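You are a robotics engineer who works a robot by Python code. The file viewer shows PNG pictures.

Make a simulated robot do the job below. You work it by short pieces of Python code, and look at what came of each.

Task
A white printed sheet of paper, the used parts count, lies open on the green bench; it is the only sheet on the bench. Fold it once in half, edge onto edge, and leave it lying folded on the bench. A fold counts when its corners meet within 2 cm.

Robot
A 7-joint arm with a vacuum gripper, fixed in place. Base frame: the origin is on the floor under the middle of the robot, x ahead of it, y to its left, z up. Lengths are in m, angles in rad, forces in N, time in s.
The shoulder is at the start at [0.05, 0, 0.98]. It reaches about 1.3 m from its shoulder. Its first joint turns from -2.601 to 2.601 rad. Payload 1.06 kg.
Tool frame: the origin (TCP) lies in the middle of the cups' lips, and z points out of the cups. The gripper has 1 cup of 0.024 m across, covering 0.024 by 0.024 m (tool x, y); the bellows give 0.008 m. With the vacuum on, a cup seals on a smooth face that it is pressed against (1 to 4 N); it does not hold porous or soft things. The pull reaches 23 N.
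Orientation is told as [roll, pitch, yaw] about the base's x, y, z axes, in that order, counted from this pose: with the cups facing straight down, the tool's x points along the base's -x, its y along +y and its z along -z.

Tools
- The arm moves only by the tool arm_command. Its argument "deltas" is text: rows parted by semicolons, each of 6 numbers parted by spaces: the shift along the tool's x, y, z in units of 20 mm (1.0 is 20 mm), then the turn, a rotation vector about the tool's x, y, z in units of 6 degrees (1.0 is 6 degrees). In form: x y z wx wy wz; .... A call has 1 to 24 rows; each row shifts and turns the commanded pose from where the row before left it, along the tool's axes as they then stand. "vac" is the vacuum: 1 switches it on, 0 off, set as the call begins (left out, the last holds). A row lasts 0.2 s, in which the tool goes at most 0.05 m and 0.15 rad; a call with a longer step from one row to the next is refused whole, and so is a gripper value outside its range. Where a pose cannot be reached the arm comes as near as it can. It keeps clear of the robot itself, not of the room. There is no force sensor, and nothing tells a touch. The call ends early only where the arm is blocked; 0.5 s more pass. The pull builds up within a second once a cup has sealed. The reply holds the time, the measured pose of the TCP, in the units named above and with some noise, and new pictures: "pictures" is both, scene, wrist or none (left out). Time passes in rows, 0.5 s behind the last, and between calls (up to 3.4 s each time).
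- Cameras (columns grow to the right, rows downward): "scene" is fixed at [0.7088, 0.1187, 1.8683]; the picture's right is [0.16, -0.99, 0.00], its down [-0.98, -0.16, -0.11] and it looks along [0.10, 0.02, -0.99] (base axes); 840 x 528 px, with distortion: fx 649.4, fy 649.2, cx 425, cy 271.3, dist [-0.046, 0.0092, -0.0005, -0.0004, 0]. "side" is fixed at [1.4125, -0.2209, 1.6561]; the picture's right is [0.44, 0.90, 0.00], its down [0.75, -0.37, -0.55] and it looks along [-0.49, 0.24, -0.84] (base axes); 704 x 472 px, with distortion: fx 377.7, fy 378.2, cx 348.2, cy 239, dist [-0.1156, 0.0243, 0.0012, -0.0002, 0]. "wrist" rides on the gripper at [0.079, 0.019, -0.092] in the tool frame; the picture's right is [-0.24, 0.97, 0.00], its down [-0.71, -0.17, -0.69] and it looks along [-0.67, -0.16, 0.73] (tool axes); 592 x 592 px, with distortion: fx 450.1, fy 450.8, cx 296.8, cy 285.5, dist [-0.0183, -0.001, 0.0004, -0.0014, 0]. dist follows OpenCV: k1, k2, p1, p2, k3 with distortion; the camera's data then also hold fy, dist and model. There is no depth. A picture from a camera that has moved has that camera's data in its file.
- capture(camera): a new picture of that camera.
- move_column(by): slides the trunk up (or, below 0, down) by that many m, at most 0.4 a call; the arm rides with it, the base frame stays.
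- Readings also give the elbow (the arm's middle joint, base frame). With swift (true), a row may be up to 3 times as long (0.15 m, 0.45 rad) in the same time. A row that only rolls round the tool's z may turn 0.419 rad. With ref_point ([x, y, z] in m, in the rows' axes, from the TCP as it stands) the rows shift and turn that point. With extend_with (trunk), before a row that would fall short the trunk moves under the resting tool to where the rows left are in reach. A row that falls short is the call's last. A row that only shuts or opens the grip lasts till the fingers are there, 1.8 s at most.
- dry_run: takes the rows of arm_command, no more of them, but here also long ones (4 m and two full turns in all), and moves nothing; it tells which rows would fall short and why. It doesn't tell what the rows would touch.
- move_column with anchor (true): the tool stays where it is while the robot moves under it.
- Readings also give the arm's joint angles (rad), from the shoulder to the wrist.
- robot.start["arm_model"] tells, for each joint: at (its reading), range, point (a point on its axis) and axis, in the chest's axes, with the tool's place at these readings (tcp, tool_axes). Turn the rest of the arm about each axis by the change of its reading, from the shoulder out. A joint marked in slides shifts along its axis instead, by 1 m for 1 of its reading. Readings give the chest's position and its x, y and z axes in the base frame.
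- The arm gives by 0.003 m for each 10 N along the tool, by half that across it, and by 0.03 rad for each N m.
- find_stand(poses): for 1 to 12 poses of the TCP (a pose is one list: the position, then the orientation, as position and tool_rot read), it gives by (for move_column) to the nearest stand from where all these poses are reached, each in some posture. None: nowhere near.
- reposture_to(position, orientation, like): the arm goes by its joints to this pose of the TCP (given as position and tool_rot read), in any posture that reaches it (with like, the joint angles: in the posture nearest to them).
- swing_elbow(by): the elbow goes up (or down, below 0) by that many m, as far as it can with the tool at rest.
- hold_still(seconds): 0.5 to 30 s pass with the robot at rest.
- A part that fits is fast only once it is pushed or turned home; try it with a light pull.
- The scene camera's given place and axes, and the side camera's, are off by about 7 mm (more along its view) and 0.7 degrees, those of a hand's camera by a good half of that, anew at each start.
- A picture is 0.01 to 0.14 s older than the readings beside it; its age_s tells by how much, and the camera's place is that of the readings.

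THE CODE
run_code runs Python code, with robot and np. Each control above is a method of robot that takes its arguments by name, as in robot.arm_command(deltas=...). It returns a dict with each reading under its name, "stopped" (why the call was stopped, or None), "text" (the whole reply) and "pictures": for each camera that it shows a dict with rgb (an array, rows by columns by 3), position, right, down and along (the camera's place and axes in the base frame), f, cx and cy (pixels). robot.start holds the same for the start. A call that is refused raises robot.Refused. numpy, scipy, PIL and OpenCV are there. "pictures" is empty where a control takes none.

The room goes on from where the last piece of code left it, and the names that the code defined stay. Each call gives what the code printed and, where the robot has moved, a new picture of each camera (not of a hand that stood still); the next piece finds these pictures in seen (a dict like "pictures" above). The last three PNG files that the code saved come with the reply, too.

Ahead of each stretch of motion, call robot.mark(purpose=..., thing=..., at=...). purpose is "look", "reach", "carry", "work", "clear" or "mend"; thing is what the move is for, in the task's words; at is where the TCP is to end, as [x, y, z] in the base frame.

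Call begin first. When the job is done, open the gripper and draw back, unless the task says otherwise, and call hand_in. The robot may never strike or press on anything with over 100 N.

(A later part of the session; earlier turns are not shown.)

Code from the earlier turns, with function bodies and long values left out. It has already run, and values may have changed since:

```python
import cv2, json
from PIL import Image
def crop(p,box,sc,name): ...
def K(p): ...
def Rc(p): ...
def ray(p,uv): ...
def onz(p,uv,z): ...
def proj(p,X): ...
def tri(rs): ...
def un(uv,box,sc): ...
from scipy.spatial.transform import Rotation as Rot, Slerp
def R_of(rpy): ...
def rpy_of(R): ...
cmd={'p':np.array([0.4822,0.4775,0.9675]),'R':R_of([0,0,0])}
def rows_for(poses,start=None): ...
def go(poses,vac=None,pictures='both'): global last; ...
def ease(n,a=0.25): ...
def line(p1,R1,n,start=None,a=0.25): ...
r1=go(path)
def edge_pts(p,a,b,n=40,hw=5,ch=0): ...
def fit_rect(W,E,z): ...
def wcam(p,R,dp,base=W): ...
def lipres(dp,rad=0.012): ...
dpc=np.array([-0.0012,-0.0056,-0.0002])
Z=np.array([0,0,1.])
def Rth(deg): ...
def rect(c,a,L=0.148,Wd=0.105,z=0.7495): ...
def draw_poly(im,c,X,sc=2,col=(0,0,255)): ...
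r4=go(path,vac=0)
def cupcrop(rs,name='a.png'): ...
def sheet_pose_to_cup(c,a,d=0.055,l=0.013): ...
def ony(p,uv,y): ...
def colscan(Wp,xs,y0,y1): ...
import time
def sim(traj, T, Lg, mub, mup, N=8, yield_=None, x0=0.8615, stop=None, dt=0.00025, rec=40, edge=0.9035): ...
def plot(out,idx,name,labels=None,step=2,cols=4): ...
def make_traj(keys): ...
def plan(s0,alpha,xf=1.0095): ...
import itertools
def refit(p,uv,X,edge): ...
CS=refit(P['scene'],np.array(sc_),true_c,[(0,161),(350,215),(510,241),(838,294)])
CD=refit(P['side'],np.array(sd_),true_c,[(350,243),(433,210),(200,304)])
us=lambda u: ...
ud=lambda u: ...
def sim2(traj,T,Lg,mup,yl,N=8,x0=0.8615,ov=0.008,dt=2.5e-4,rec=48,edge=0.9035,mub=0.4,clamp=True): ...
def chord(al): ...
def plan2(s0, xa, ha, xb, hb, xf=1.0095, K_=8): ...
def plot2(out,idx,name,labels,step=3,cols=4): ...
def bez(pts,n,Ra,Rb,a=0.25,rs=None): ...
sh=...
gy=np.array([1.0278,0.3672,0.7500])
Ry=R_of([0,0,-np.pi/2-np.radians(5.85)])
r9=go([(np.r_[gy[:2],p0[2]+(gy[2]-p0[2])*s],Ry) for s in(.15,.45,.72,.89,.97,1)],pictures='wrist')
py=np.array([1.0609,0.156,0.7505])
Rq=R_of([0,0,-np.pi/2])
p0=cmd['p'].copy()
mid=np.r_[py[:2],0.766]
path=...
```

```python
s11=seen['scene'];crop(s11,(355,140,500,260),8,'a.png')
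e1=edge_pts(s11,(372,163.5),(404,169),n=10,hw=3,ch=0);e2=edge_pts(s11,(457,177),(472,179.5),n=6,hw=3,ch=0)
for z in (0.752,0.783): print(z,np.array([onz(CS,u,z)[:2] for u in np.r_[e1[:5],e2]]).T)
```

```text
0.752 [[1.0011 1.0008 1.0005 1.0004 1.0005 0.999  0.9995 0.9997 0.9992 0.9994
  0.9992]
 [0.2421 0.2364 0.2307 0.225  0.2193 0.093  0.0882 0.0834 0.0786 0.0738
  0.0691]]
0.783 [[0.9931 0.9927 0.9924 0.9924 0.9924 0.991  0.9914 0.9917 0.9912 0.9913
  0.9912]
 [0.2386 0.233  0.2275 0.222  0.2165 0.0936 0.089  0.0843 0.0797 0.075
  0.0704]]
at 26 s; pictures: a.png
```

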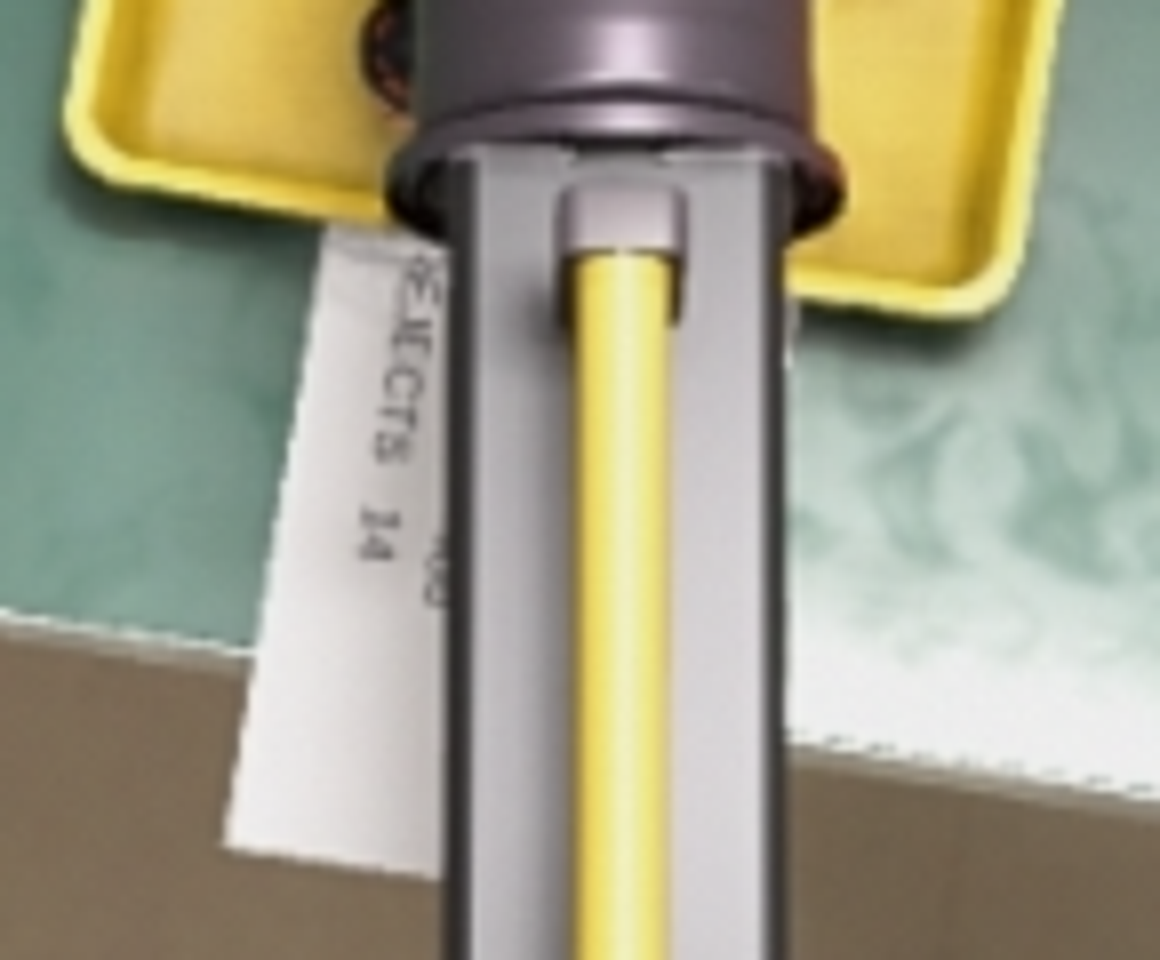

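```python
def plan3(s0,xa,ha,xb,hb,pb,xe,x0=0.8605,K_=8):
    x1=x0+s0;ks_=[(x1,-0.024,0)]
    for s in np.linspace(0,1,K_): ks_.append((x1+(xa-x1)*(1-np.cos(s*1.2))/(1-np.cos(1.2)),ha*np.sin(s*1.2)/np.sin(1.2)-0.012,0))
    p0=np.array(ks_[-1][:2]);p1=np.array([xb,hb]);p2=np.array([xe,0.003]);pc=np.array([p0[0]+(xb-p0[0])*.75,p0[1]-(p0[1]-hb)*.25])
    for s in np.linspace(0,1,9)[1:]: p=(1-s)**2*p0+2*s*(1-s)*pc+s*s*p1;ks_.append((p[0],p[1],np.radians(pb)*s))
    for s in np.linspace(0,1,6)[1:]: p=p1+(p2-p1)*np.array([s**1.5,1-(1-s)**1.5]);ks_.append((p[0],p[1],np.radians(pb+(90-pb)*min(1,s*1.3))))
    return ks_
pl=[(s0,xa,ha,0.9895-s0-0.012-bk,0.028,70,1.0085-s0-0.012-0.009) for s0 in(0.012,0.018) for xa,ha in((0.915,0.068),(0.927,0.076),(0.935,0.086)) for bk in(0.002,0.008)]
cs=list(itertools.product(range(len(pl)),[0.055,0.072],[0.6,1.0],[0.3,0.7,3.]))
A=np.array(cs);keys=np.array([plan3(*pl[c[0]]) for c in cs]);tr=make_traj(keys)
outs={}
for N in(6,8,12):
    t0=time.time();outs[N]=out=sim2(lambda t:tr(t-0.1,3.0),3.2,A[:,1],A[:,2],A[:,3],N=N,x0=0.8605,dt=2.5e-4 if N<10 else 2e-4);print(N,time.time()-t0)
    tip=out[-1][1][:,0];ok=(tip[:,1]<0.012)&(tip[:,0]>0.985)
    for k,p_ in enumerate(pl):
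        mk=A[:,0]==k;print(np.round(p_,3),''.join('o' if o else ('R' if t[0]>0.98 and t[1]<0.04 else 'x') for o,t in zip(ok[mk],tip[mk])),np.round((tip[mk&ok,0]-1.0085)*1000))
```

```text
6 21.229774475097656
[ 0.012  0.915  0.068  0.964  0.028 70.     0.975] RRoRRoRxxRRo [-12. -12.  -8.]
[ 0.012  0.915  0.068  0.958  0.028 70.     0.975] RRoRooRxxRoo [-12. -15. -12. -11. -10.]
[ 0.012  0.927  0.076  0.964  0.028 70.     0.975] RRoRRoRRoRRo [-12. -12.  -8.  -8.]
[ 0.012  0.927  0.076  0.958  0.028 70.     0.975] RRoRooRRoRoo [-12. -15. -12.  -6. -10.  -8.]
[ 0.012  0.935  0.086  0.964  0.028 70.     0.975] RRoRRoRRoRRo [-13. -12.  -8. -10.]
[ 0.012  0.935  0.086  0.958  0.028 70.     0.975] RRoRooRRoRoo [-13. -15. -12.  -9. -10. -10.]
[ 0.018  0.915  0.068  0.958  0.028 70.     0.969] RRoRooRxxRRo [-16. -23. -13.  -9.]
[ 0.018  0.915  0.068  0.952  0.028 70.     0.969] RRRRRoRxxRoo [-15. -15.  -9.]
[ 0.018  0.927  0.076  0.958  0.028 70.     0.969] RRoRRoxRoRRo [-16. -13. -10.  -9.]
[ 0.018  0.927  0.076  0.952  0.028 70.     0.969] RRRRRoxRxRRo [-15. -10.]
[ 0.018  0.935  0.086  0.958  0.028 70.     0.969] RRoRooxRoRRo [-22. -23. -19. -11. -11.]
[ 0.018  0.935  0.086  0.952  0.028 70.     0.969] RRRRRoxRxRRo [-20. -12.]
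8 27.728782176971436
[ 0.012  0.915  0.068  0.964  0.028 70.     0.975] RRoRooRoxRox [-10. -10. -10.   1.  -8.]
[ 0.012  0.915  0.068  0.958  0.028 70.     0.975] RxoRooRxxRox [-10. -10. -10.  -9.]
[ 0.012  0.927  0.076  0.964  0.028 70.     0.975] RRoRooRoxRoo [-10.  -9. -10.   1.  -8. -11.]
[ 0.012  0.927  0.076  0.958  0.028 70.     0.975] RooRooRoxRox [-10. -10. -10. -10.   0.  -9.]
[ 0.012  0.935  0.086  0.964  0.028 70.     0.975] RRoRooxoxRoo [-13. -11. -11.   1.  -9. -11.]
[ 0.012  0.935  0.086  0.958  0.028 70.     0.975] RRoRooxoxRox [-13. -11. -11.  -8.  -9.]
[ 0.018  0.915  0.068  0.958  0.028 70.     0.969] RRoRooxRxRox [-11. -11. -11.  -9.]
[ 0.018  0.915  0.068  0.952  0.028 70.     0.969] RxoRooxxxRox [-12. -12. -11.  -9.]
[ 0.018  0.927  0.076  0.958  0.028 70.     0.969] RRoRooxRxRox [-11. -11. -11.  -9.]
[ 0.018  0.927  0.076  0.952  0.028 70.     0.969] RxoRooxoxRox [-12. -11. -10.  -9.  -9.]
[ 0.018  0.935  0.086  0.958  0.028 70.     0.969] RooRooxRxRox [-18. -18. -14. -14.  -9.]
[ 0.018  0.935  0.086  0.952  0.028 70.     0.969] RxoRooxoxRox [-18. -14. -14. -11. -10.]
12 36.84924864768982
[ 0.012  0.915  0.068  0.964  0.028 70.     0.975] Roooooxoxooo [-23. -11. -13. -20. -10.  26.  -9. -13. -10.]
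[ 0.012  0.915  0.068  0.958  0.028 70.     0.975] ooooooxxxoox [-20. -23. -10. -17. -20. -10. -14. -17.]
[ 0.012  0.927  0.076  0.964  0.028 70.     0.975] RooRooRoxRox [-23. -10. -20. -10.  -8. -10.]
[ 0.012  0.927  0.076  0.958  0.028 70.     0.975] RoooooRoxoox [-23. -10.  -9. -20. -10. -22.  -8. -17.]
[ 0.012  0.935  0.086  0.964  0.028 70.     0.975] RooRooRoxRox [-23. -14. -12. -12. -10. -10.]
[ 0.012  0.935  0.086  0.958  0.028 70.     0.975] RoooooRoxooo [-23. -13. -10. -20. -12. -22.  -8. -17. -10.]
[ 0.018  0.915  0.068  0.958  0.028 70.     0.969] RoooooxxxRox [-23. -12. -10. -22. -11. -12.]
[ 0.018  0.915  0.068  0.952  0.028 70.     0.969] Roooooxxxoox [-23. -12. -12. -22. -11.  -9. -20.]
[ 0.018  0.927  0.076  0.958  0.028 70.     0.969] RooRooRoxRox [-22. -12. -12. -11. -11. -10.]
[ 0.018  0.927  0.076  0.952  0.028 70.     0.969] RoooooRoxRox [-23. -12. -11. -22. -11. -22. -20.]
[ 0.018  0.935  0.086  0.958  0.028 70.     0.969] RoooooRoxRox [-23. -16. -13. -14. -13. -11. -10.]
[ 0.018  0.935  0.086  0.952  0.028 70.     0.969] RoooooRoxRox [-23. -16. -14. -22. -13. -22. -20.]
at 26 s; pictures: none, as the robot has not moved
```

```python
yc=0.1518
def Rpitch(p,deg,yaw=None):
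    a=np.arctan2(p[1],p[0]-0.05) if yaw is None else yaw
    return Rot.from_euler('z',a).as_matrix()@Rot.from_euler('y',-np.radians(90-deg)).as_matrix()@R_of([0,0,-np.pi/2])
print(Rpitch([0.88,yc],0),Rpitch([0.88,yc],90))
from scipy.interpolate import CubicSpline,PchipInterpolator
wp=np.array([[1.0609,0.156,0.7505,90],[1.0609,0.156,0.775,90],[1.050,0.156,0.808,86],[1.00,0.154,0.832,70],[0.92,0.152,0.825,46],[0.858,yc,0.79,22],[0.835,yc,0.75,6],[0.842,yc,0.724,0],[0.862,yc,0.717,0],[0.8765,yc,0.722,0]])
seg=np.maximum(np.linalg.norm(np.diff(wp[:,:3],axis=0),axis=1)/0.035,np.abs(np.diff(wp[:,3]))/7.0);u=np.r_[0,np.cumsum(seg)];print(u[-1])
sp=PchipInterpolator(u,wp)
path=[(py,Rq)]*3
for s in ease(21,0.2):
    v=sp(s*u[-1]);ya=np.arctan2(v[1],v[0]-0.05)*min(1,max(0,(s-0.05)/0.35));path.append((v[:3],Rpitch(v,v[3],ya)))
print(np.array([np.r_[p,np.degrees(np.arcsin(-R[2,2]))] for p,R in path]))
print(robot.dry_run(deltas=rows_for(path))['text'])
```

```text
[[-0.1799  0.      0.9837]
 [ 0.9837  0.      0.1799]
 [-0.      1.     -0.    ]] [[-0.1799  0.9837  0.    ]
 [ 0.9837  0.1799  0.    ]
 [ 0.      0.     -1.    ]]
15.022315506263459
[[ 1.0609  0.156   0.7505 90.    ]
 [ 1.0609  0.156   0.7505 90.    ]
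 [ 1.0609  0.156   0.7505 90.    ]
 [ 1.0609  0.156   0.7543 90.    ]
 [ 1.0609  0.156   0.7655 90.    ]
 [ 1.0598  0.156   0.7845 89.5768]
 [ 1.0499  0.156   0.8082 85.954 ]
 [ 1.033   0.1555  0.8219 80.3603]
 [ 1.0115  0.1544  0.8306 73.593 ]
 [ 0.9907  0.1537  0.8319 67.1677]
 [ 0.9692  0.153   0.8308 60.912 ]
 [ 0.9476  0.1524  0.8288 54.6562]
 [ 0.9272  0.1521  0.8261 48.4005]
 [ 0.9088  0.1519  0.8222 42.1447]
 [ 0.8909  0.1519  0.8146 35.889 ]
 [ 0.8744  0.1518  0.8042 29.6332]
 [ 0.8606  0.1518  0.7926 23.3775]
 [ 0.8486  0.1518  0.7801 17.1217]
 [ 0.8382  0.1518  0.7647 10.866 ]
 [ 0.8355  0.1518  0.7443  4.3629]
 [ 0.8436  0.1518  0.7226  0.    ]
 [ 0.8624  0.1518  0.717   0.    ]
 [ 0.873   0.1518  0.72    0.    ]
 [ 0.8765  0.1518  0.722   0.    ]]
every row is in reach
at 26 s; pictures: scene, wrist, side
```

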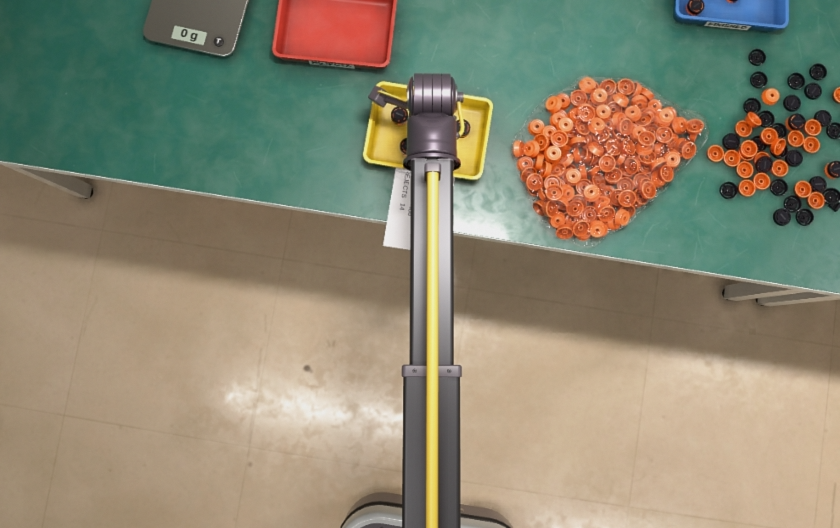

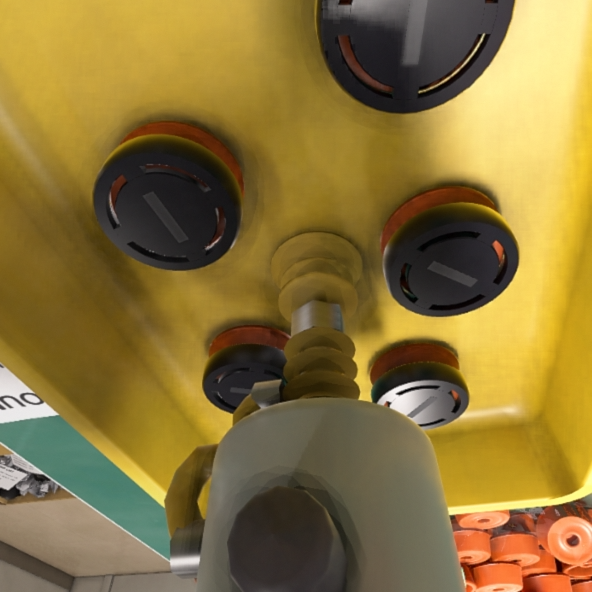

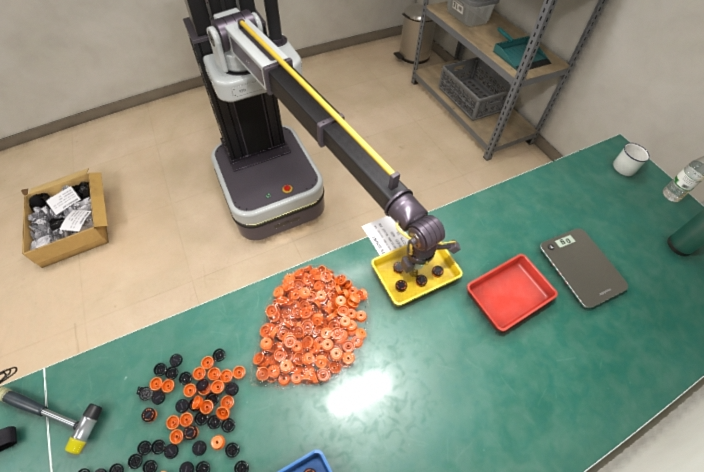

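```python
robot.mark(purpose="reach",thing="sheet of paper",at=[0.8765,yc,0.722])
r12=go(path,vac=0)
```

```text
clock: 31.6
position: [0.8773, 0.1513, 0.7222]
tool_rot: [1.573, 0.004, -1.392]
joint angles: [-0.182, 1.192, 0.112, 0.106, 0.005, 0.382, 1.569]
elbow: [0.5951, 0.1005, 0.7585]
joints allow a turn about the tool's z of: [1.396, -4.538]
trunk travel left (down, up): [-0.475, 0.235]
chest position: [-0.0006, 0.0004, 0.9796]
chest axes: [[1.0, 0.0, -0.0001], [0.0, 1.0, 0.0], [0.0001, 0.0, 1.0]]
cmd [0.8765 0.1518 0.722 ] [ 1.5708 -0.     -1.3892] err [ 0.0008 -0.0005  0.0002] stopped None
at 32 s; pictures: scene, wrist, side
```

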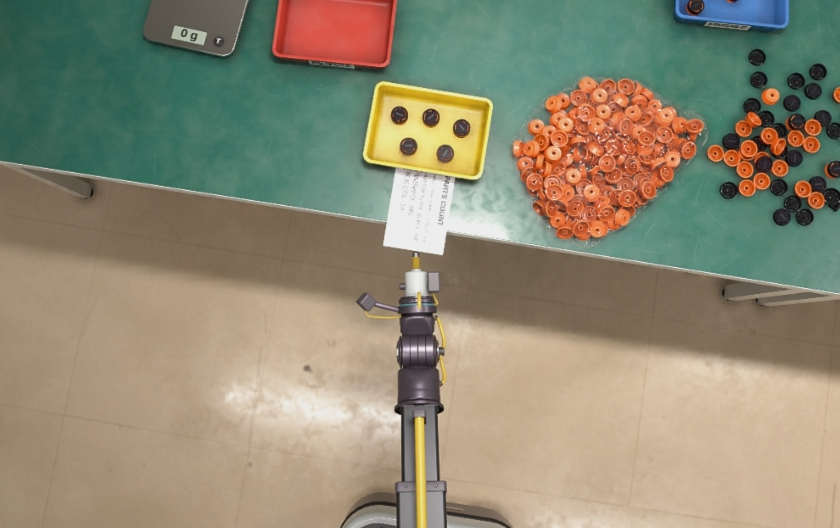

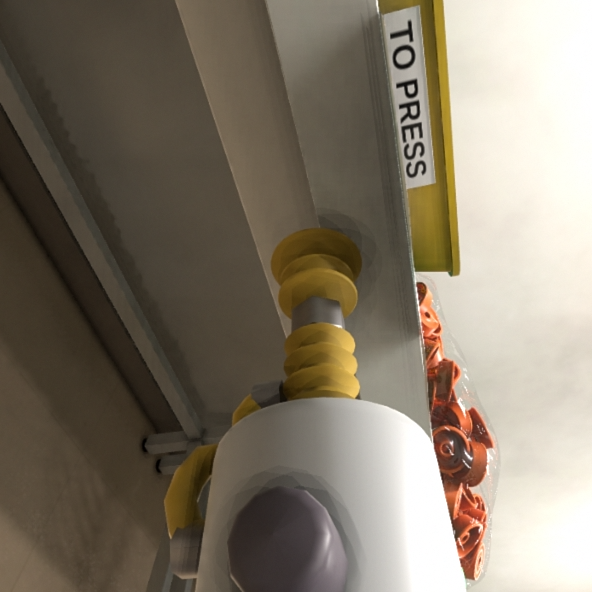

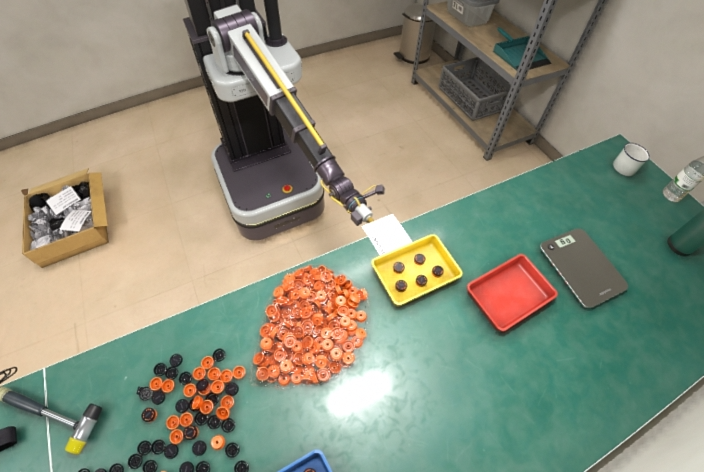

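```python
def arc(s,x1=0.8765,xa=0.927,ha=0.075): return np.array([x1+(xa-x1)*(1-np.cos(s*1.2))/(1-np.cos(1.2)),yc,0.75+ha*np.sin(s*1.2)/np.sin(1.2)-0.012])
pts=[np.array([0.8765,yc,0.727]),np.array([0.8765,yc,0.736])]+[arc(s) for s in(.09,.2,.32,.44,.56,.66,.73,.76)]
robot.mark(purpose="work",thing="sheet of paper",at=[float(v) for v in pts[-1]])
r13=go([(p,Rpitch(p,0)) for p in pts])
def views(r):
    sd=robot.capture(camera='side')['pictures']['side'];r['pictures']['side']=sd
    a=cv2.resize(sd['rgb'][175:295,330:450],None,fx=7,fy=7,interpolation=cv2.INTER_CUBIC)
    b=cv2.resize(r['pictures']['scene']['rgb'][145:265,360:480],None,fx=7,fy=7,interpolation=cv2.INTER_CUBIC)
    Image.fromarray(np.hstack([a,b])).save('a.png')
    Image.fromarray(cv2.resize(np.rot90(r['pictures']['wrist']['rgb']),None,fx=2,fy=2,interpolation=cv2.INTER_CUBIC)).save('b.png')
views(r13)
```

```text
clock: 34.0
position: [0.9079, 0.1515, 0.8024]
tool_rot: [1.573, 0.002, -1.392]
joint angles: [-0.175, 1.312, 0.113, 0.108, -0.019, 0.258, 1.593]
elbow: [0.6229, 0.1036, 0.8258]
joints allow a turn about the tool's z of: [1.396, -4.538]
trunk travel left (down, up): [-0.475, 0.235]
chest position: [-0.0005, 0.0005, 0.9796]
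chest axes: [[1.0, 0.0, -0.0001], [0.0, 1.0, -0.0001], [0.0001, 0.0001, 1.0]]
cmd [0.9072 0.1518 0.8016] [ 1.5708  0.     -1.3955] err [ 0.0007 -0.0003  0.0008] stopped None
at 34 s; pictures: scene, wrist, side, a.png, b.png
```

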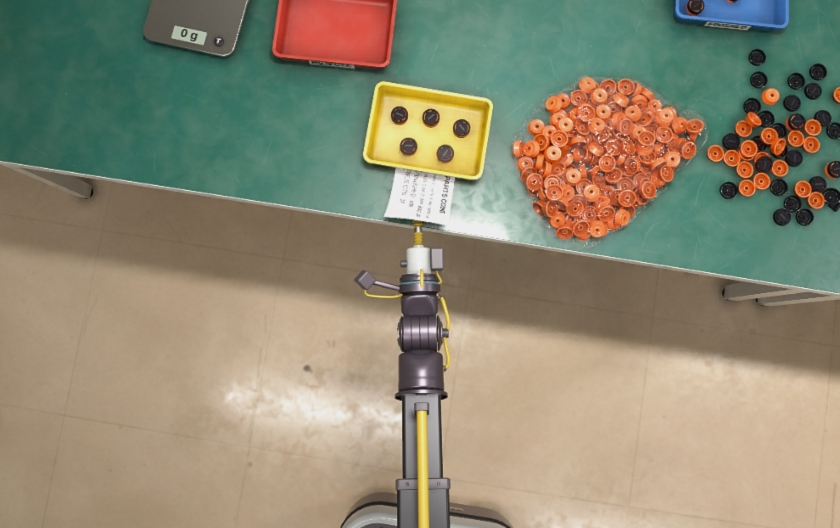

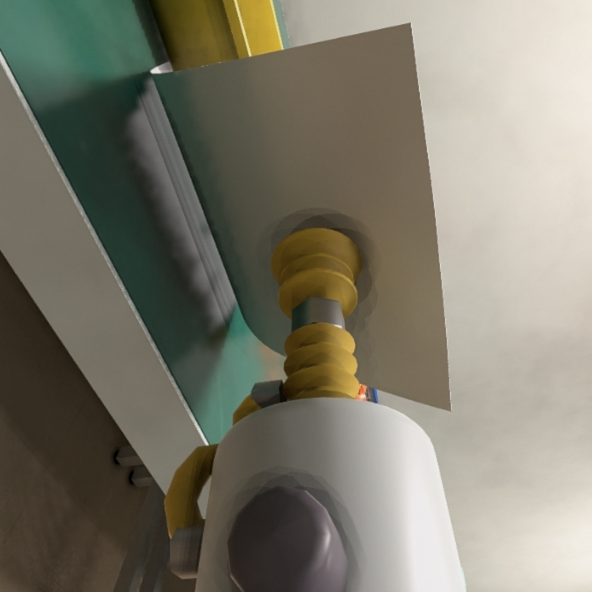

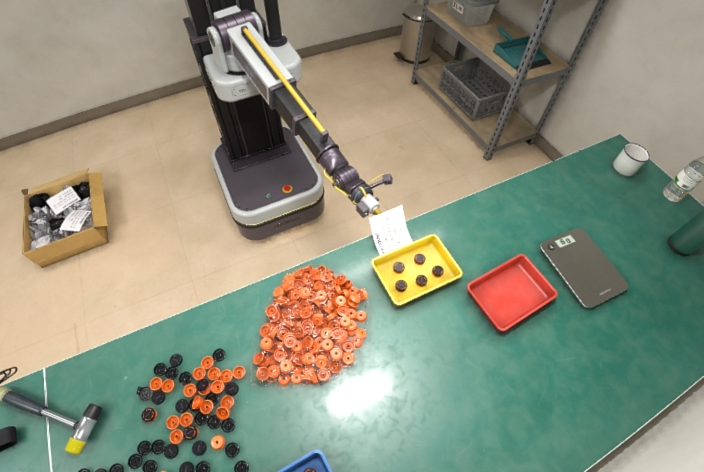

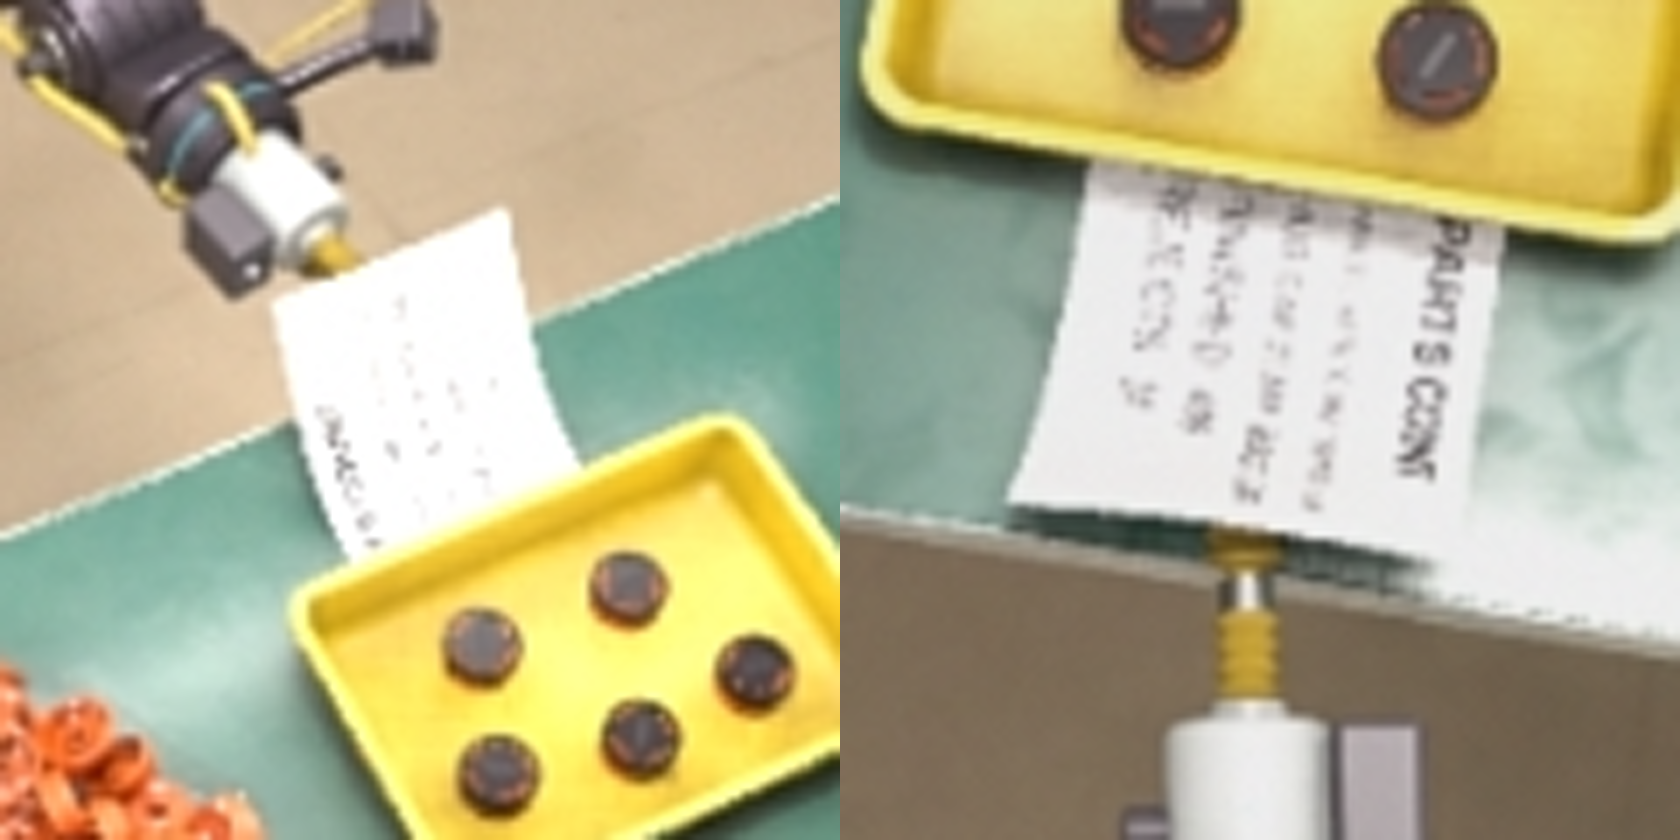

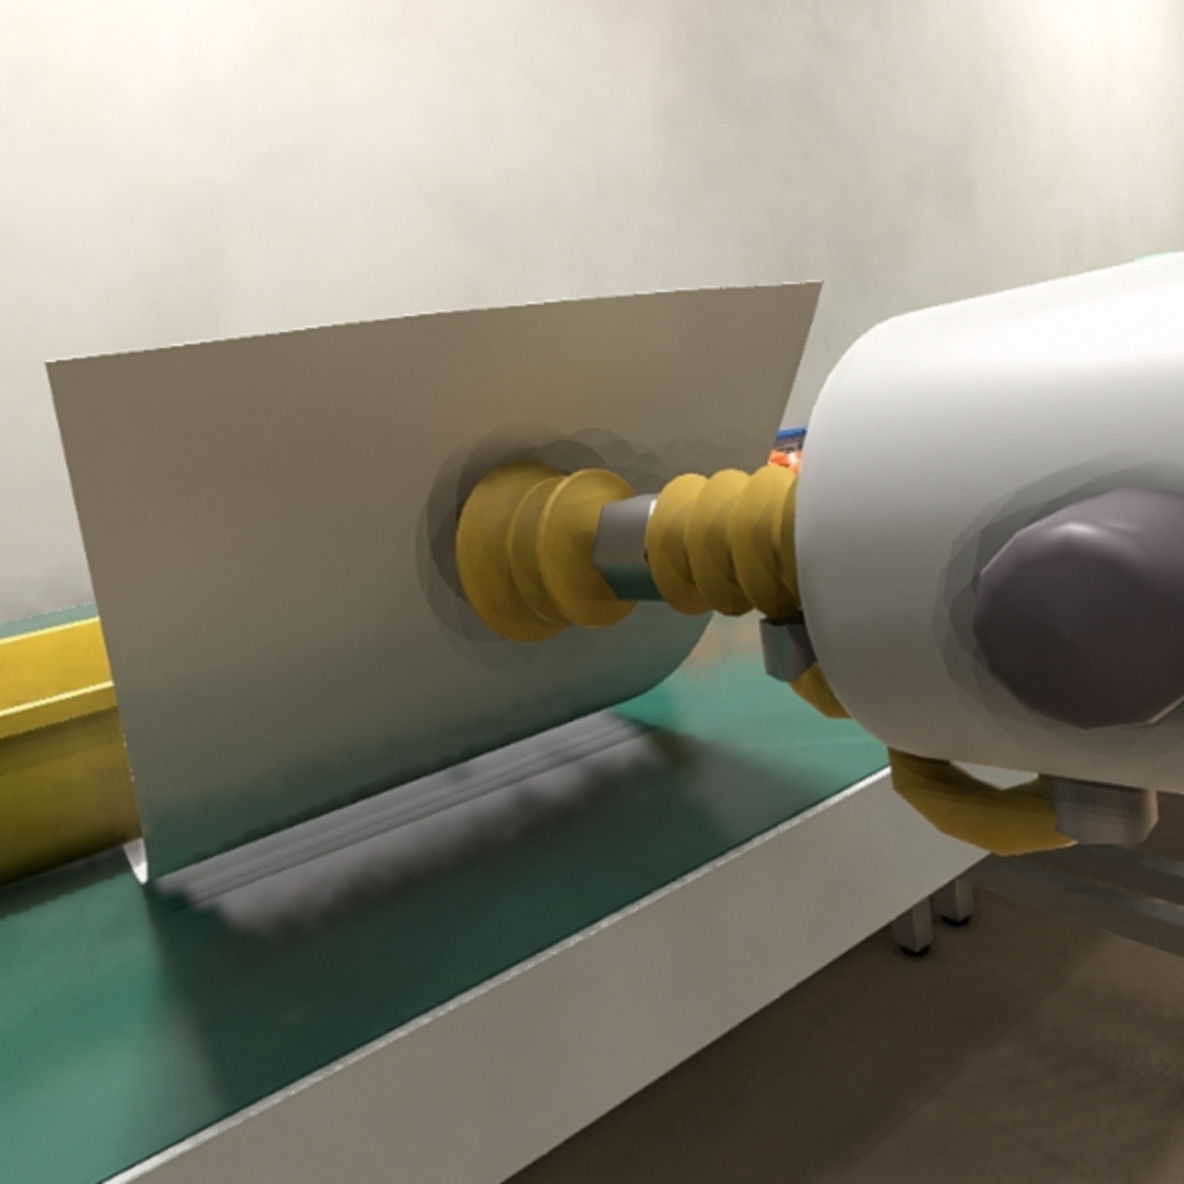

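```python
yL,yR=0.2040,0.0987
def wc(r): return wcam((np.array(r['position'])+cmd['p'])/2,cmd['R'],dpc)
ub=lambda u:(591-(u[1]/2-.25),u[0]/2-.25)   # from rotated 2x view to wrist pixel
ua=lambda u:un(u,(330,175),7); usn=lambda u:un((u[0]-840,u[1]),(360,145),7)
c=wc(r13)
TL=tri([ray(c,ub((47,362))),ray(CD,ua((507,207))),ray(CS,usn((1007,502)))]);TR=tri([ray(c,ub((823,280))),ray(CD,ua((273,301)))])
print(TL,TR)
print('R edge',np.array([ony(c,ub(u),yR)[[0,2]] for u in[(823,280),(800,365),(778,440),(712,612),(695,648),(672,675),(645,692)]]))
print('L edge side',np.array([ony(CD,ua(u),yL)[[0,2]] for u in[(507,207),(518,265),(532,330),(553,400),(580,460)]]))
print('R edge side',np.array([ony(CD,ua(u),yR)[[0,2]] for u in[(273,301),(285,360),(303,430),(325,500),(350,560)]]))
print('tray base',[onz(c,ub(u),0.75) for u in[(0,884),(120,843)]])
```

```text
(array([0.8964, 0.2036, 0.8306]), [np.float64(8.213296079473803e-05), np.float64(0.00017433586581540542), np.float64(0.00018876965683879875)]) (array([0.8984, 0.098 , 0.8328]), [np.float64(0.000505518191407304), np.float64(0.0005055181914070615)])
R edge [[0.8972 0.8328]
 [0.9039 0.8211]
 [0.9107 0.8098]
 [0.9339 0.7786]
 [0.9407 0.7707]
 [0.9495 0.7639]
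 [0.9601 0.7587]]
L edge side [[0.8961 0.8299]
 [0.91   0.8087]
 [0.927  0.7856]
 [0.9491 0.765 ]
 [0.9734 0.7542]]
R edge side [[0.8981 0.8316]
 [0.9108 0.8085]
 [0.9289 0.7841]
 [0.9502 0.7632]
 [0.9729 0.7514]]
tray base [array([1.012 , 0.2249, 0.75  ]), array([1.0112, 0.2027, 0.75  ])]
at 34 s; pictures: none, as the robot has not moved
```

```python
done=[(0.877,-0.024,0),(0.877,-0.014,0)]+[(p[0]+0.0005,p[2]-0.75,0) for p in pts[2:]]
cs=list(itertools.product([0.045,0.055,0.065,0.08],[0.2,0.35,0.5,0.7,1.0],[0.1,3.]));A=np.array(cs)
keys=np.array([done]*len(cs));tr=make_traj(keys)
out=sim2(lambda t:tr(t-0.1,1.6),2.0,A[:,0],A[:,1],A[:,2],N=12,x0=0.8605,dt=2e-4,ov=0.005)
obs=np.array([[0.8972,0.8322],[0.9039,0.8207],[0.9107,0.8093],[0.928,0.785],[0.9339,0.7783],[0.9407,0.7707],[0.9495,0.7639],[0.9601,0.7583],[0.973,0.753]])-[0,0.7503]
def dist_poly(X,Q):
    a=X[:-1];d=X[1:]-a;t=np.clip(((Q[:,None]-a)*d).sum(-1)/(d*d).sum(-1),0,1);return np.linalg.norm(Q[:,None]-a-t[...,None]*d,axis=-1).min(1)
for i,c_ in enumerate(cs): print(c_,out[-1][1][i,0].round(4),round(out[-1][3][i]*1000,1),(dist_poly(out[-1][1][i],obs)*1000).round(1))
```

```text
(0.045, 0.2, 0.1) [0.9084 0.0594] 0.0 [25.1 11.9  2.2 16.7 21.3 20.4 13.6  8.   2.7]
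(0.045, 0.2, 3.0) [0.9082 0.0677] 7.9 [17.9  5.1  2.3 16.5 18.6 17.  13.   8.   2.7]
(0.045, 0.35, 0.1) [0.9084 0.059 ] 0.0 [25.5 12.3  2.3 17.3 22.1 20.4 13.6  8.   2.7]
(0.045, 0.35, 3.0) [0.9078 0.0695] 8.1 [16.3  4.   2.2 15.  16.9 15.7 12.5  8.   2.7]
(0.045, 0.5, 0.1) [0.9084 0.0587] 0.0 [25.7 12.5  2.3 17.6 22.4 20.4 13.6  8.   2.7]
(0.045, 0.5, 3.0) [0.9072 0.0712] 9.4 [14.6  3.3  2.  13.5 15.2 14.4 11.8  7.9  2.7]
(0.045, 0.7, 0.1) [0.9084 0.0581] 0.0 [26.3 13.1  2.4 18.1 23.1 20.4 13.6  8.   2.7]
(0.045, 0.7, 3.0) [0.905  0.0748] 12.8 [10.6  2.2  1.7 10.2 11.4 10.8  9.4  7.   2.7]
(0.045, 1.0, 0.1) [0.9084 0.0611] 0.0 [23.6 10.3  2.  15.3 19.5 20.4 13.6  8.   2.7]
(0.045, 1.0, 3.0) [0.9037 0.0764] 14.5 [8.5 1.6 1.4 8.4 9.4 8.9 7.9 6.2 2.5]
(0.055, 0.2, 0.1) [0.9075 0.0661] 3.5 [18.9  5.6  1.7 12.8 16.2 20.1 13.6  8.   2.7]
(0.055, 0.2, 3.0) [0.9032 0.0769] 15.4 [7.9 1.4 1.5 7.9 8.8 8.1 7.2 5.6 2.3]
(0.055, 0.35, 0.1) [0.9073 0.0665] 4.6 [18.4  5.1  1.7 12.4 15.7 19.4 13.6  8.   2.7]
(0.055, 0.35, 3.0) [0.9025 0.0776] 15.9 [6.9 1.2 1.3 7.  7.8 7.2 6.4 5.1 2.1]
(0.055, 0.5, 0.1) [0.9064 0.0684] 6.7 [16.3  3.2  1.5 10.1 12.9 16.  13.6  8.   2.7]
(0.055, 0.5, 3.0) [0.9022 0.0779] 16.4 [6.4 1.1 1.3 6.5 7.3 6.6 5.9 4.7 2. ]
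(0.055, 0.7, 0.1) [0.9062 0.0687] 7.0 [16.   2.9  1.4  9.5 12.1 15.2 13.6  8.   2.7]
(0.055, 0.7, 3.0) [0.9019 0.0781] 16.8 [6.  1.  1.2 6.2 7.  6.3 5.6 4.6 1.9]
(0.055, 1.0, 0.1) [0.9057 0.0699] 7.5 [14.7  1.9  1.3  8.8 11.4 14.4 13.6  8.   2.7]
(0.055, 1.0, 3.0) [0.9016 0.0783] 17.1 [5.7 0.9 1.2 5.9 6.8 6.1 5.4 4.4 1.9]
(0.065, 0.2, 0.1) [0.9059 0.0697] 7.3 [15.   2.1  1.4  9.7 12.5 15.  13.2  8.   2.7]
(0.065, 0.2, 3.0) [0.8994 0.0797] 19.1 [3.1 0.1 0.9 3.6 4.  3.3 2.8 2.4 0.7]
(0.065, 0.35, 0.1) [0.9051 0.0713] 9.1 [13.2  1.4  1.4  8.9 11.4 13.7 13.1  8.   2.7]
(0.065, 0.35, 3.0) [0.901  0.0785] 17.6 [5.  0.5 1.2 5.3 6.  5.3 4.6 3.8 1.5]
(0.065, 0.5, 0.1) [0.9029 0.0746] 12.9 [ 9.3  0.8  1.1  6.5  8.3  9.7 10.8  7.4  2.7]
(0.065, 0.5, 3.0) [0.9009 0.0785] 17.6 [5.  0.5 1.2 5.3 6.  5.2 4.6 3.8 1.5]
(0.065, 0.7, 0.1) [0.9004 0.0773] 16.0 [5.6 0.1 0.8 4.  5.2 5.9 7.4 5.3 1.8]
(0.065, 0.7, 3.0) [0.9008 0.0786] 17.6 [4.9 0.5 1.2 5.2 5.9 5.1 4.5 3.7 1.5]
(0.065, 1.0, 0.1) [0.9    0.0775] 16.7 [5.2 0.  0.6 3.4 4.5 5.1 6.9 5.1 1.7]
(0.065, 1.0, 3.0) [0.9008 0.0787] 17.6 [4.8 0.5 1.2 5.1 5.7 5.  4.4 3.6 1.4]
(0.08, 0.2, 0.1) [0.893  0.0815] 23.4 [3.5 1.6 0.1 2.5 3.  4.  3.9 2.8 3.5]
(0.08, 0.2, 3.0) [0.8921 0.0819] 24.4 [3.9 1.8 0.1 3.  3.8 5.2 5.6 5.  4.8]
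(0.08, 0.35, 0.1) [0.894  0.0811] 22.7 [3.  1.5 0.1 1.6 1.9 2.8 2.5 1.2 2.5]
(0.08, 0.35, 3.0) [0.8926 0.0819] 24.1 [3.6 1.7 0.1 2.7 3.4 4.8 5.1 4.7 4.5]
(0.08, 0.5, 0.1) [0.8944 0.081 ] 22.4 [2.8 1.4 0.1 1.4 1.7 2.5 2.1 0.8 2.3]
(0.08, 0.5, 3.0) [0.8931 0.0819] 23.8 [3.3 1.6 0.  2.3 2.9 4.3 4.6 4.2 4.2]
(0.08, 0.7, 0.1) [0.8962 0.0804] 21.1 [1.8 1.  0.4 0.5 0.8 0.5 1.4 0.  1.9]
(0.08, 0.7, 3.0) [0.8939 0.0817] 23.1 [2.8 1.4 0.2 1.4 2.  3.2 3.6 3.4 3.6]
(0.08, 1.0, 0.1) [0.8991 0.0782] 17.6 [4.2 0.4 0.7 2.7 3.6 4.  5.6 3.8 0.8]
(0.08, 1.0, 3.0) [0.8992 0.0794] 18.8 [3.2 0.1 1.1 3.4 3.7 3.  2.4 2.  0.5]
at 34 s; pictures: none, as the robot has not moved
```

```python
import inspect
def sim3(traj,T,Lg,mup,yl,N=12,x0=0.8605,dt=1.6e-4,rec=48,edge=0.9035,mub=0.4,X0=None,rest0=None,tray=True):
    B=len(Lg);L=0.148;D=L/N;M=1.24e-3;w=M*9.81/L;EI=w*Lg**3
    m=np.full(N+1,M/N)*1.0;gm=m.copy();gm[[0,-1]]/=2;m=m*2
    X=np.zeros((B,N+1,2));X[...,0]=x0+np.arange(N+1)*D
    if X0 is not None: X[:]=X0
    V=np.zeros_like(X);rest=np.zeros((B,N-1)) if rest0 is None else rest0.copy();k=(EI/D)[:,None]
    ns=int(round(D/0.002));f=np.arange(int(N*ns*0.62))/ns;Wm=np.zeros((len(f),N+1))
    for j,v in enumerate(f):
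        i=min(int(v),N-1);Wm[j,i]=1-(v-i);Wm[j,i+1]=v-i
    WT=Wm.T.copy();wa=np.array([1.0045,0.003]);wb=np.array([0.9945,0.031]);wd=wb-wa;half=len(f)//2
    sb=np.zeros((B,N+1));sp=np.zeros((B,len(f)));ks=600.;kc=80.;kp=70.;out=[];n=int(T/dt);prev=None;hit=np.zeros(B)
    for it in range(n+1):
        t=it*dt;F=np.zeros_like(X);F[...,1]-=gm*9.81
        d=X[:,1:]-X[:,:-1];l=np.hypot(d[...,0],d[...,1]);u=d/l[...,None];dv=V[:,1:]-V[:,:-1]
        fs=(ks*(l-D)+0.03*(dv*u).sum(-1))[...,None]*u
        th=np.arctan2(u[:,:-1,0]*u[:,1:,1]-u[:,:-1,1]*u[:,1:,0],(u[:,:-1]*u[:,1:]).sum(-1));th=np.where(th<-2.0,th+2*np.pi,th)
        rest=np.clip(rest,th-yl[:,None]*D,th+yl[:,None]*D)
        Mo=np.zeros((B,N+1));Mo[:,1:-1]=k*(th-rest)
        fb=((Mo[:,:-1]-Mo[:,1:])/l)[...,None]*np.stack([-u[...,1],u[...,0]],-1)
        F[:,:-1]+=fs+fb;F[:,1:]-=fs+fb
        Nn=np.where(X[...,0]>edge-0.004,np.maximum(0,-X[...,1]*kc*4-0.05*V[...,1]*(X[...,1]<0)),0)*(X[...,1]>-0.004)
        sb=np.clip(sb+V[...,0]*dt*kc,-mub*Nn,mub*Nn);F[...,1]+=Nn;F[...,0]-=sb
        if tray: F[:,-2,1]-=np.maximum(0,X[:,-2,1]-0.002)*kc
        cx,cz,pt=traj(t);ca=np.cos(pt)[:,None];sa=np.sin(pt)[:,None]
        px=X[...,0]@WT;pz=X[...,1]@WT;dx=px-cx[:,None];dz=pz-cz[:,None];la=dx*ca-dz*sa;lb=dx*sa+dz*ca
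        qa=la-np.clip(la,-0.012,-0.002);qb=lb-np.clip(lb,-0.010,0.010);dist=np.hypot(qa,qb)+1e-9
        Np=np.maximum(0,0.003-dist)*kp;na=qa/dist;nb=qb/dist
        if prev is None: prev=(la,lb)
        ds=-(la-prev[0])*nb+(lb-prev[1])*na;prev=(la,lb)
        sp=np.clip(sp+ds*kp,-mup[:,None]*Np,mup[:,None]*Np)
        fa=Np*na+sp*nb;fb_=Np*nb-sp*na;fx=fa*ca+fb_*sa;fz=-fa*sa+fb_*ca
        Fp=np.stack([fx.sum(1),fz.sum(1)],-1)
        if tray:
            ex=px[:,:half]-wa[0];ez=pz[:,:half]-wa[1];s=np.clip((ex*wd[0]+ez*wd[1])/(wd@wd),0,1);ex-=s*wd[0];ez-=s*wd[1];dd=np.hypot(ex,ez)+1e-9
            Nw=np.maximum(0,0.003-dd)*kp/dd;fx[:,:half]+=Nw*ex;fz[:,:half]+=Nw*ez;hit=np.maximum(hit,(Nw*dd*(s>.8)).sum(1))
        F[...,0]+=fx@Wm;F[...,1]+=fz@Wm
        V+=dt*(F/m[:,None]-V*10)
        if tray: V[:,-1]=0
        X+=V*dt
        if it%(n//rec)==0: out.append((t,X.copy(),np.stack([cx,cz,pt],-1),(Np*f*D).sum(1)/(Np.sum(1)+1e-12),Fp,th.copy(),rest.copy(),hit.copy()))
    return out
def rim2tcp(x,z,p): p=np.radians(p);return (x-0.012*np.sin(p),z-0.012*np.cos(p),p)
def rimpath(w,n):
    w=np.array(w,float);u=np.r_[0,np.cumsum(np.linalg.norm(np.diff(w[:,:2],axis=0),axis=1))];s=PchipInterpolator(u,w)
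    return [rim2tcp(*s(v)) for v in np.linspace(0,u[-1],n)]
st=(0.9077,0.0636,0)
cands=[[st,(0.925,0.074,5),(0.942,0.072,25),(0.957,0.055,55),(0.963,0.032,80),(0.966,0.018,90),(0.976,0.004,90)],
       [st,(0.925,0.080,3),(0.943,0.084,20),(0.958,0.064,50),(0.963,0.032,80),(0.966,0.018,90),(0.976,0.004,90)],
       [st,(0.927,0.083,3),(0.950,0.090,20),(0.964,0.068,50),(0.965,0.032,80),(0.966,0.018,90),(0.976,0.004,90)],
       [st,(0.927,0.083,3),(0.958,0.092,25),(0.972,0.070,55),(0.967,0.034,80),(0.966,0.018,90),(0.976,0.004,90)]]
cs=list(itertools.product(range(4),[(0.075,0.5),(0.075,0.75),(0.068,0.35)],[25,50,100,400]))
keys=np.array([done[::2][:-1]+rimpath(cands[c[0]],20) for c in cs]);tr=make_traj(keys)
t0=time.time();out=sim3(lambda t:tr(t-0.1,3.0),3.2,np.array([c[1][0] for c in cs]),np.array([c[1][1] for c in cs]),np.array([c[2] for c in cs],float));print(time.time()-t0)
for i,c_ in enumerate(cs): print(c_,'tip',out[-1][1][i,0].round(3),'s',[round(out[j][3][i]*1000) for j in (11,16,21,26,31,36,41,48)],'hit',out[-1][7][i].round(2),'rest',np.degrees(out[-1][6][i]).round().astype(int))
plot2(out,[i for i,c_ in enumerate(cs) if c_[1][1]==0.75 and c_[2]<400],'a.png',[str(c_) for c_ in cs],cols=3)
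```

```text
13.090641975402832
(0, (0.075, 0.5), 25) tip [0.861 0.012] s [27, 29, 41, 55, 72, 78, 88, 0] hit 0.0 rest [0 0 0 0 0 0 0 0 0 0 0]
(0, (0.075, 0.5), 50) tip [0.861 0.012] s [27, 29, 41, 55, 72, 78, 88, 0] hit 0.0 rest [0 0 0 0 0 0 0 0 0 0 0]
(0, (0.075, 0.5), 100) tip [0.861 0.012] s [27, 29, 41, 55, 72, 78, 88, 0] hit 0.0 rest [0 0 0 0 0 0 0 0 0 0 0]
(0, (0.075, 0.5), 400) tip [0.861 0.012] s [27, 29, 41, 55, 72, 78, 88, 0] hit 0.0 rest [0 0 0 0 0 0 0 0 0 0 0]
(0, (0.075, 0.75), 25) tip [0.993 0.035] s [21, 22, 23, 22, 30, 37, 43, 47] hit 0.04 rest [  0   0 -27   0   0 139  24   0   0   0   0]
(0, (0.075, 0.75), 50) tip [ 0.985 -0.   ] s [21, 22, 23, 23, 25, 26, 33, 31] hit 0.0 rest [  0   0   0   0 114   0   0   0   0   0   0]
(0, (0.075, 0.75), 100) tip [ 0.994 -0.   ] s [21, 22, 23, 23, 25, 32, 39, 41] hit 0.0 rest [ 0  0  0  0 45 10  0  0  0  0  0]
(0, (0.075, 0.75), 400) tip [ 0.995 -0.   ] s [21, 22, 23, 23, 25, 32, 39, 42] hit 0.0 rest [0 0 0 0 0 0 0 0 0 0 0]
(0, (0.068, 0.35), 25) tip [1.    0.055] s [21, 23, 23, 27, 41, 53, 62, 57] hit 0.04 rest [  0   0   0  -9 -18   0 158   0   0   0   0]
(0, (0.068, 0.35), 50) tip [0.861 0.006] s [21, 23, 23, 38, 72, 78, 88, 0] hit 0.0 rest [0 0 0 0 0 0 0 0 0 0 0]
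(0, (0.068, 0.35), 100) tip [0.861 0.006] s [21, 23, 23, 38, 72, 78, 88, 0] hit 0.0 rest [0 0 0 0 0 0 0 0 0 0 0]
(0, (0.068, 0.35), 400) tip [0.861 0.006] s [21, 23, 23, 38, 72, 78, 88, 0] hit 0.0 rest [0 0 0 0 0 0 0 0 0 0 0]
(1, (0.075, 0.5), 25) tip [1.002 0.056] s [25, 25, 26, 26, 33, 49, 61, 58] hit 0.05 rest [  0   0   0  -1 -22   4 153   0   0   0   0]
(1, (0.075, 0.5), 50) tip [ 1. -0.] s [25, 25, 26, 27, 27, 28, 35, 47] hit 0.0 rest [ 0  0  0  0 72 81  0  0  0  0  0]
(1, (0.075, 0.5), 100) tip [ 0.989 -0.   ] s [25, 25, 26, 27, 27, 32, 42, 35] hit 0.0 rest [ 0  0  0  0 51  0  0  0  0  0  0]
(1, (0.075, 0.5), 400) tip [ 1. -0.] s [25, 25, 26, 27, 27, 32, 42, 47] hit 0.0 rest [0 0 0 0 0 0 0 0 0 0 0]
(1, (0.075, 0.75), 25) tip [0.993 0.035] s [21, 22, 22, 22, 22, 39, 45, 50] hit 0.04 rest [  0   0 -28   0   0 137  35   0   0   0   0]
(1, (0.075, 0.75), 50) tip [ 0.985 -0.   ] s [21, 22, 22, 22, 23, 25, 31, 31] hit 0.0 rest [  0   0   0   0 113   0   0   0   0   0   0]
(1, (0.075, 0.75), 100) tip [ 0.994 -0.   ] s [21, 22, 22, 22, 23, 30, 38, 41] hit 0.0 rest [ 0  0  0  0 45 10  0  0  0  0  0]
(1, (0.075, 0.75), 400) tip [ 0.995 -0.   ] s [21, 22, 22, 22, 23, 30, 38, 42] hit 0.0 rest [0 0 0 0 0 0 0 0 0 0 0]
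(1, (0.068, 0.35), 25) tip [0.999 0.054] s [21, 21, 21, 22, 0, 47, 60, 57] hit 0.04 rest [  0   0   0 -10 -26  20 148   0   0   0   0]
(1, (0.068, 0.35), 50) tip [ 0.984 -0.   ] s [21, 21, 21, 23, 23, 25, 31, 30] hit 0.0 rest [  0   0   0   0 114   0   0   0   0   0   0]
(1, (0.068, 0.35), 100) tip [ 0.986 -0.   ] s [21, 21, 21, 23, 23, 30, 38, 33] hit 0.0 rest [ 0  0  0  0 56  0  0  0  0  0  0]
(1, (0.068, 0.35), 400) tip [ 0.994 -0.   ] s [21, 21, 21, 23, 23, 30, 38, 41] hit 0.0 rest [0 0 0 0 0 0 0 0 0 0 0]
(2, (0.075, 0.5), 25) tip [1.002 0.056] s [25, 25, 25, 27, 26, 41, 60, 58] hit 0.05 rest [  0   0   0  -2 -21   3 154   0   0   0   0]
(2, (0.075, 0.5), 50) tip [ 1. -0.] s [25, 25, 25, 27, 27, 28, 33, 46] hit 0.0 rest [ 0  0  0  0 73 80  0  0  0  0  0]
(2, (0.075, 0.5), 100) tip [ 0.989 -0.   ] s [25, 25, 25, 27, 27, 31, 41, 35] hit 0.0 rest [ 0  0  0  0 52  0  0  0  0  0  0]
(2, (0.075, 0.5), 400) tip [ 0.999 -0.   ] s [25, 25, 25, 27, 27, 31, 41, 45] hit 0.0 rest [0 0 0 0 0 0 0 0 0 0 0]
(2, (0.075, 0.75), 25) tip [0.994 0.036] s [21, 21, 22, 22, 22, 35, 46, 56] hit 0.04 rest [  0   0 -16 -27   0 126  62   0   0   0   0]
(2, (0.075, 0.75), 50) tip [ 0.986 -0.   ] s [21, 21, 22, 22, 23, 25, 30, 33] hit 0.0 rest [  0   0   0   0 107   9   0   0   0   0   0]
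(2, (0.075, 0.75), 100) tip [ 0.992 -0.   ] s [21, 21, 22, 22, 23, 29, 37, 39] hit 0.0 rest [ 0  0  0  0 47  1  0  0  0  0  0]
(2, (0.075, 0.75), 400) tip [ 0.995 -0.   ] s [21, 21, 22, 22, 23, 29, 37, 42] hit 0.0 rest [0 0 0 0 0 0 0 0 0 0 0]
(2, (0.068, 0.35), 25) tip [0.999 0.055] s [21, 21, 21, 23, 23, 45, 59, 57] hit 0.04 rest [  0   0   0 -10 -23   8 154   0   0   0   0]
(2, (0.068, 0.35), 50) tip [ 0.985 -0.   ] s [21, 21, 21, 23, 23, 25, 30, 32] hit 0.0 rest [  0   0   0   0 109  11   0   0   0   0   0]
(2, (0.068, 0.35), 100) tip [ 0.986 -0.   ] s [21, 21, 21, 23, 23, 30, 37, 33] hit 0.0 rest [ 0  0  0  0 56  0  0  0  0  0  0]
(2, (0.068, 0.35), 400) tip [ 0.994 -0.   ] s [21, 21, 21, 23, 23, 30, 38, 41] hit 0.0 rest [0 0 0 0 0 0 0 0 0 0 0]
(3, (0.075, 0.5), 25) tip [1.001 0.056] s [25, 25, 25, 27, 25, 41, 58, 58] hit 0.05 rest [  0   0   0  -1 -21   2 154   0   0   0   0]
(3, (0.075, 0.5), 50) tip [ 0.998 -0.   ] s [25, 25, 25, 27, 27, 28, 32, 45] hit 0.0 rest [ 0  0  0  0 74 73  0  0  0  0  0]
(3, (0.075, 0.5), 100) tip [ 0.989 -0.   ] s [25, 25, 25, 27, 27, 30, 40, 35] hit 0.0 rest [ 0  0  0  0 52  0  0  0  0  0  0]
(3, (0.075, 0.5), 400) tip [ 0.999 -0.   ] s [25, 25, 25, 27, 27, 30, 40, 45] hit 0.0 rest [0 0 0 0 0 0 0 0 0 0 0]
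(3, (0.075, 0.75), 25) tip [0.996 0.042] s [21, 21, 21, 22, 21, 35, 47, 66] hit 0.04 rest [  0   0   0 -31 -26 107  94   0   0   0   0]
(3, (0.075, 0.75), 50) tip [ 0.988 -0.   ] s [21, 21, 21, 22, 23, 25, 29, 35] hit 0.0 rest [ 0  0  0  0 99 19  0  0  0  0  0]
(3, (0.075, 0.75), 100) tip [ 0.992 -0.   ] s [21, 21, 21, 22, 23, 28, 36, 39] hit 0.0 rest [ 0  0  0  0 47  0  0  0  0  0  0]
(3, (0.075, 0.75), 400) tip [ 0.995 -0.   ] s [21, 21, 21, 22, 23, 28, 36, 41] hit 0.0 rest [0 0 0 0 0 0 0 0 0 0 0]
(3, (0.068, 0.35), 25) tip [0.999 0.055] s [21, 21, 21, 23, 22, 39, 58, 57] hit 0.04 rest [  0   0   0  -9 -21   4 156   0   0   0   0]
(3, (0.068, 0.35), 50) tip [ 0.987 -0.   ] s [21, 21, 21, 23, 23, 24, 30, 33] hit 0.0 rest [  0   0   0   0 102  22   0   0   0   0   0]
(3, (0.068, 0.35), 100) tip [ 0.986 -0.   ] s [21, 21, 21, 23, 23, 28, 37, 33] hit 0.0 rest [ 0  0  0  0 56  0  0  0  0  0  0]
(3, (0.068, 0.35), 400) tip [ 0.994 -0.   ] s [21, 21, 21, 23, 23, 28, 37, 41] hit 0.0 rest [0 0 0 0 0 0 0 0 0 0 0]
at 34 s; pictures: a.png
```

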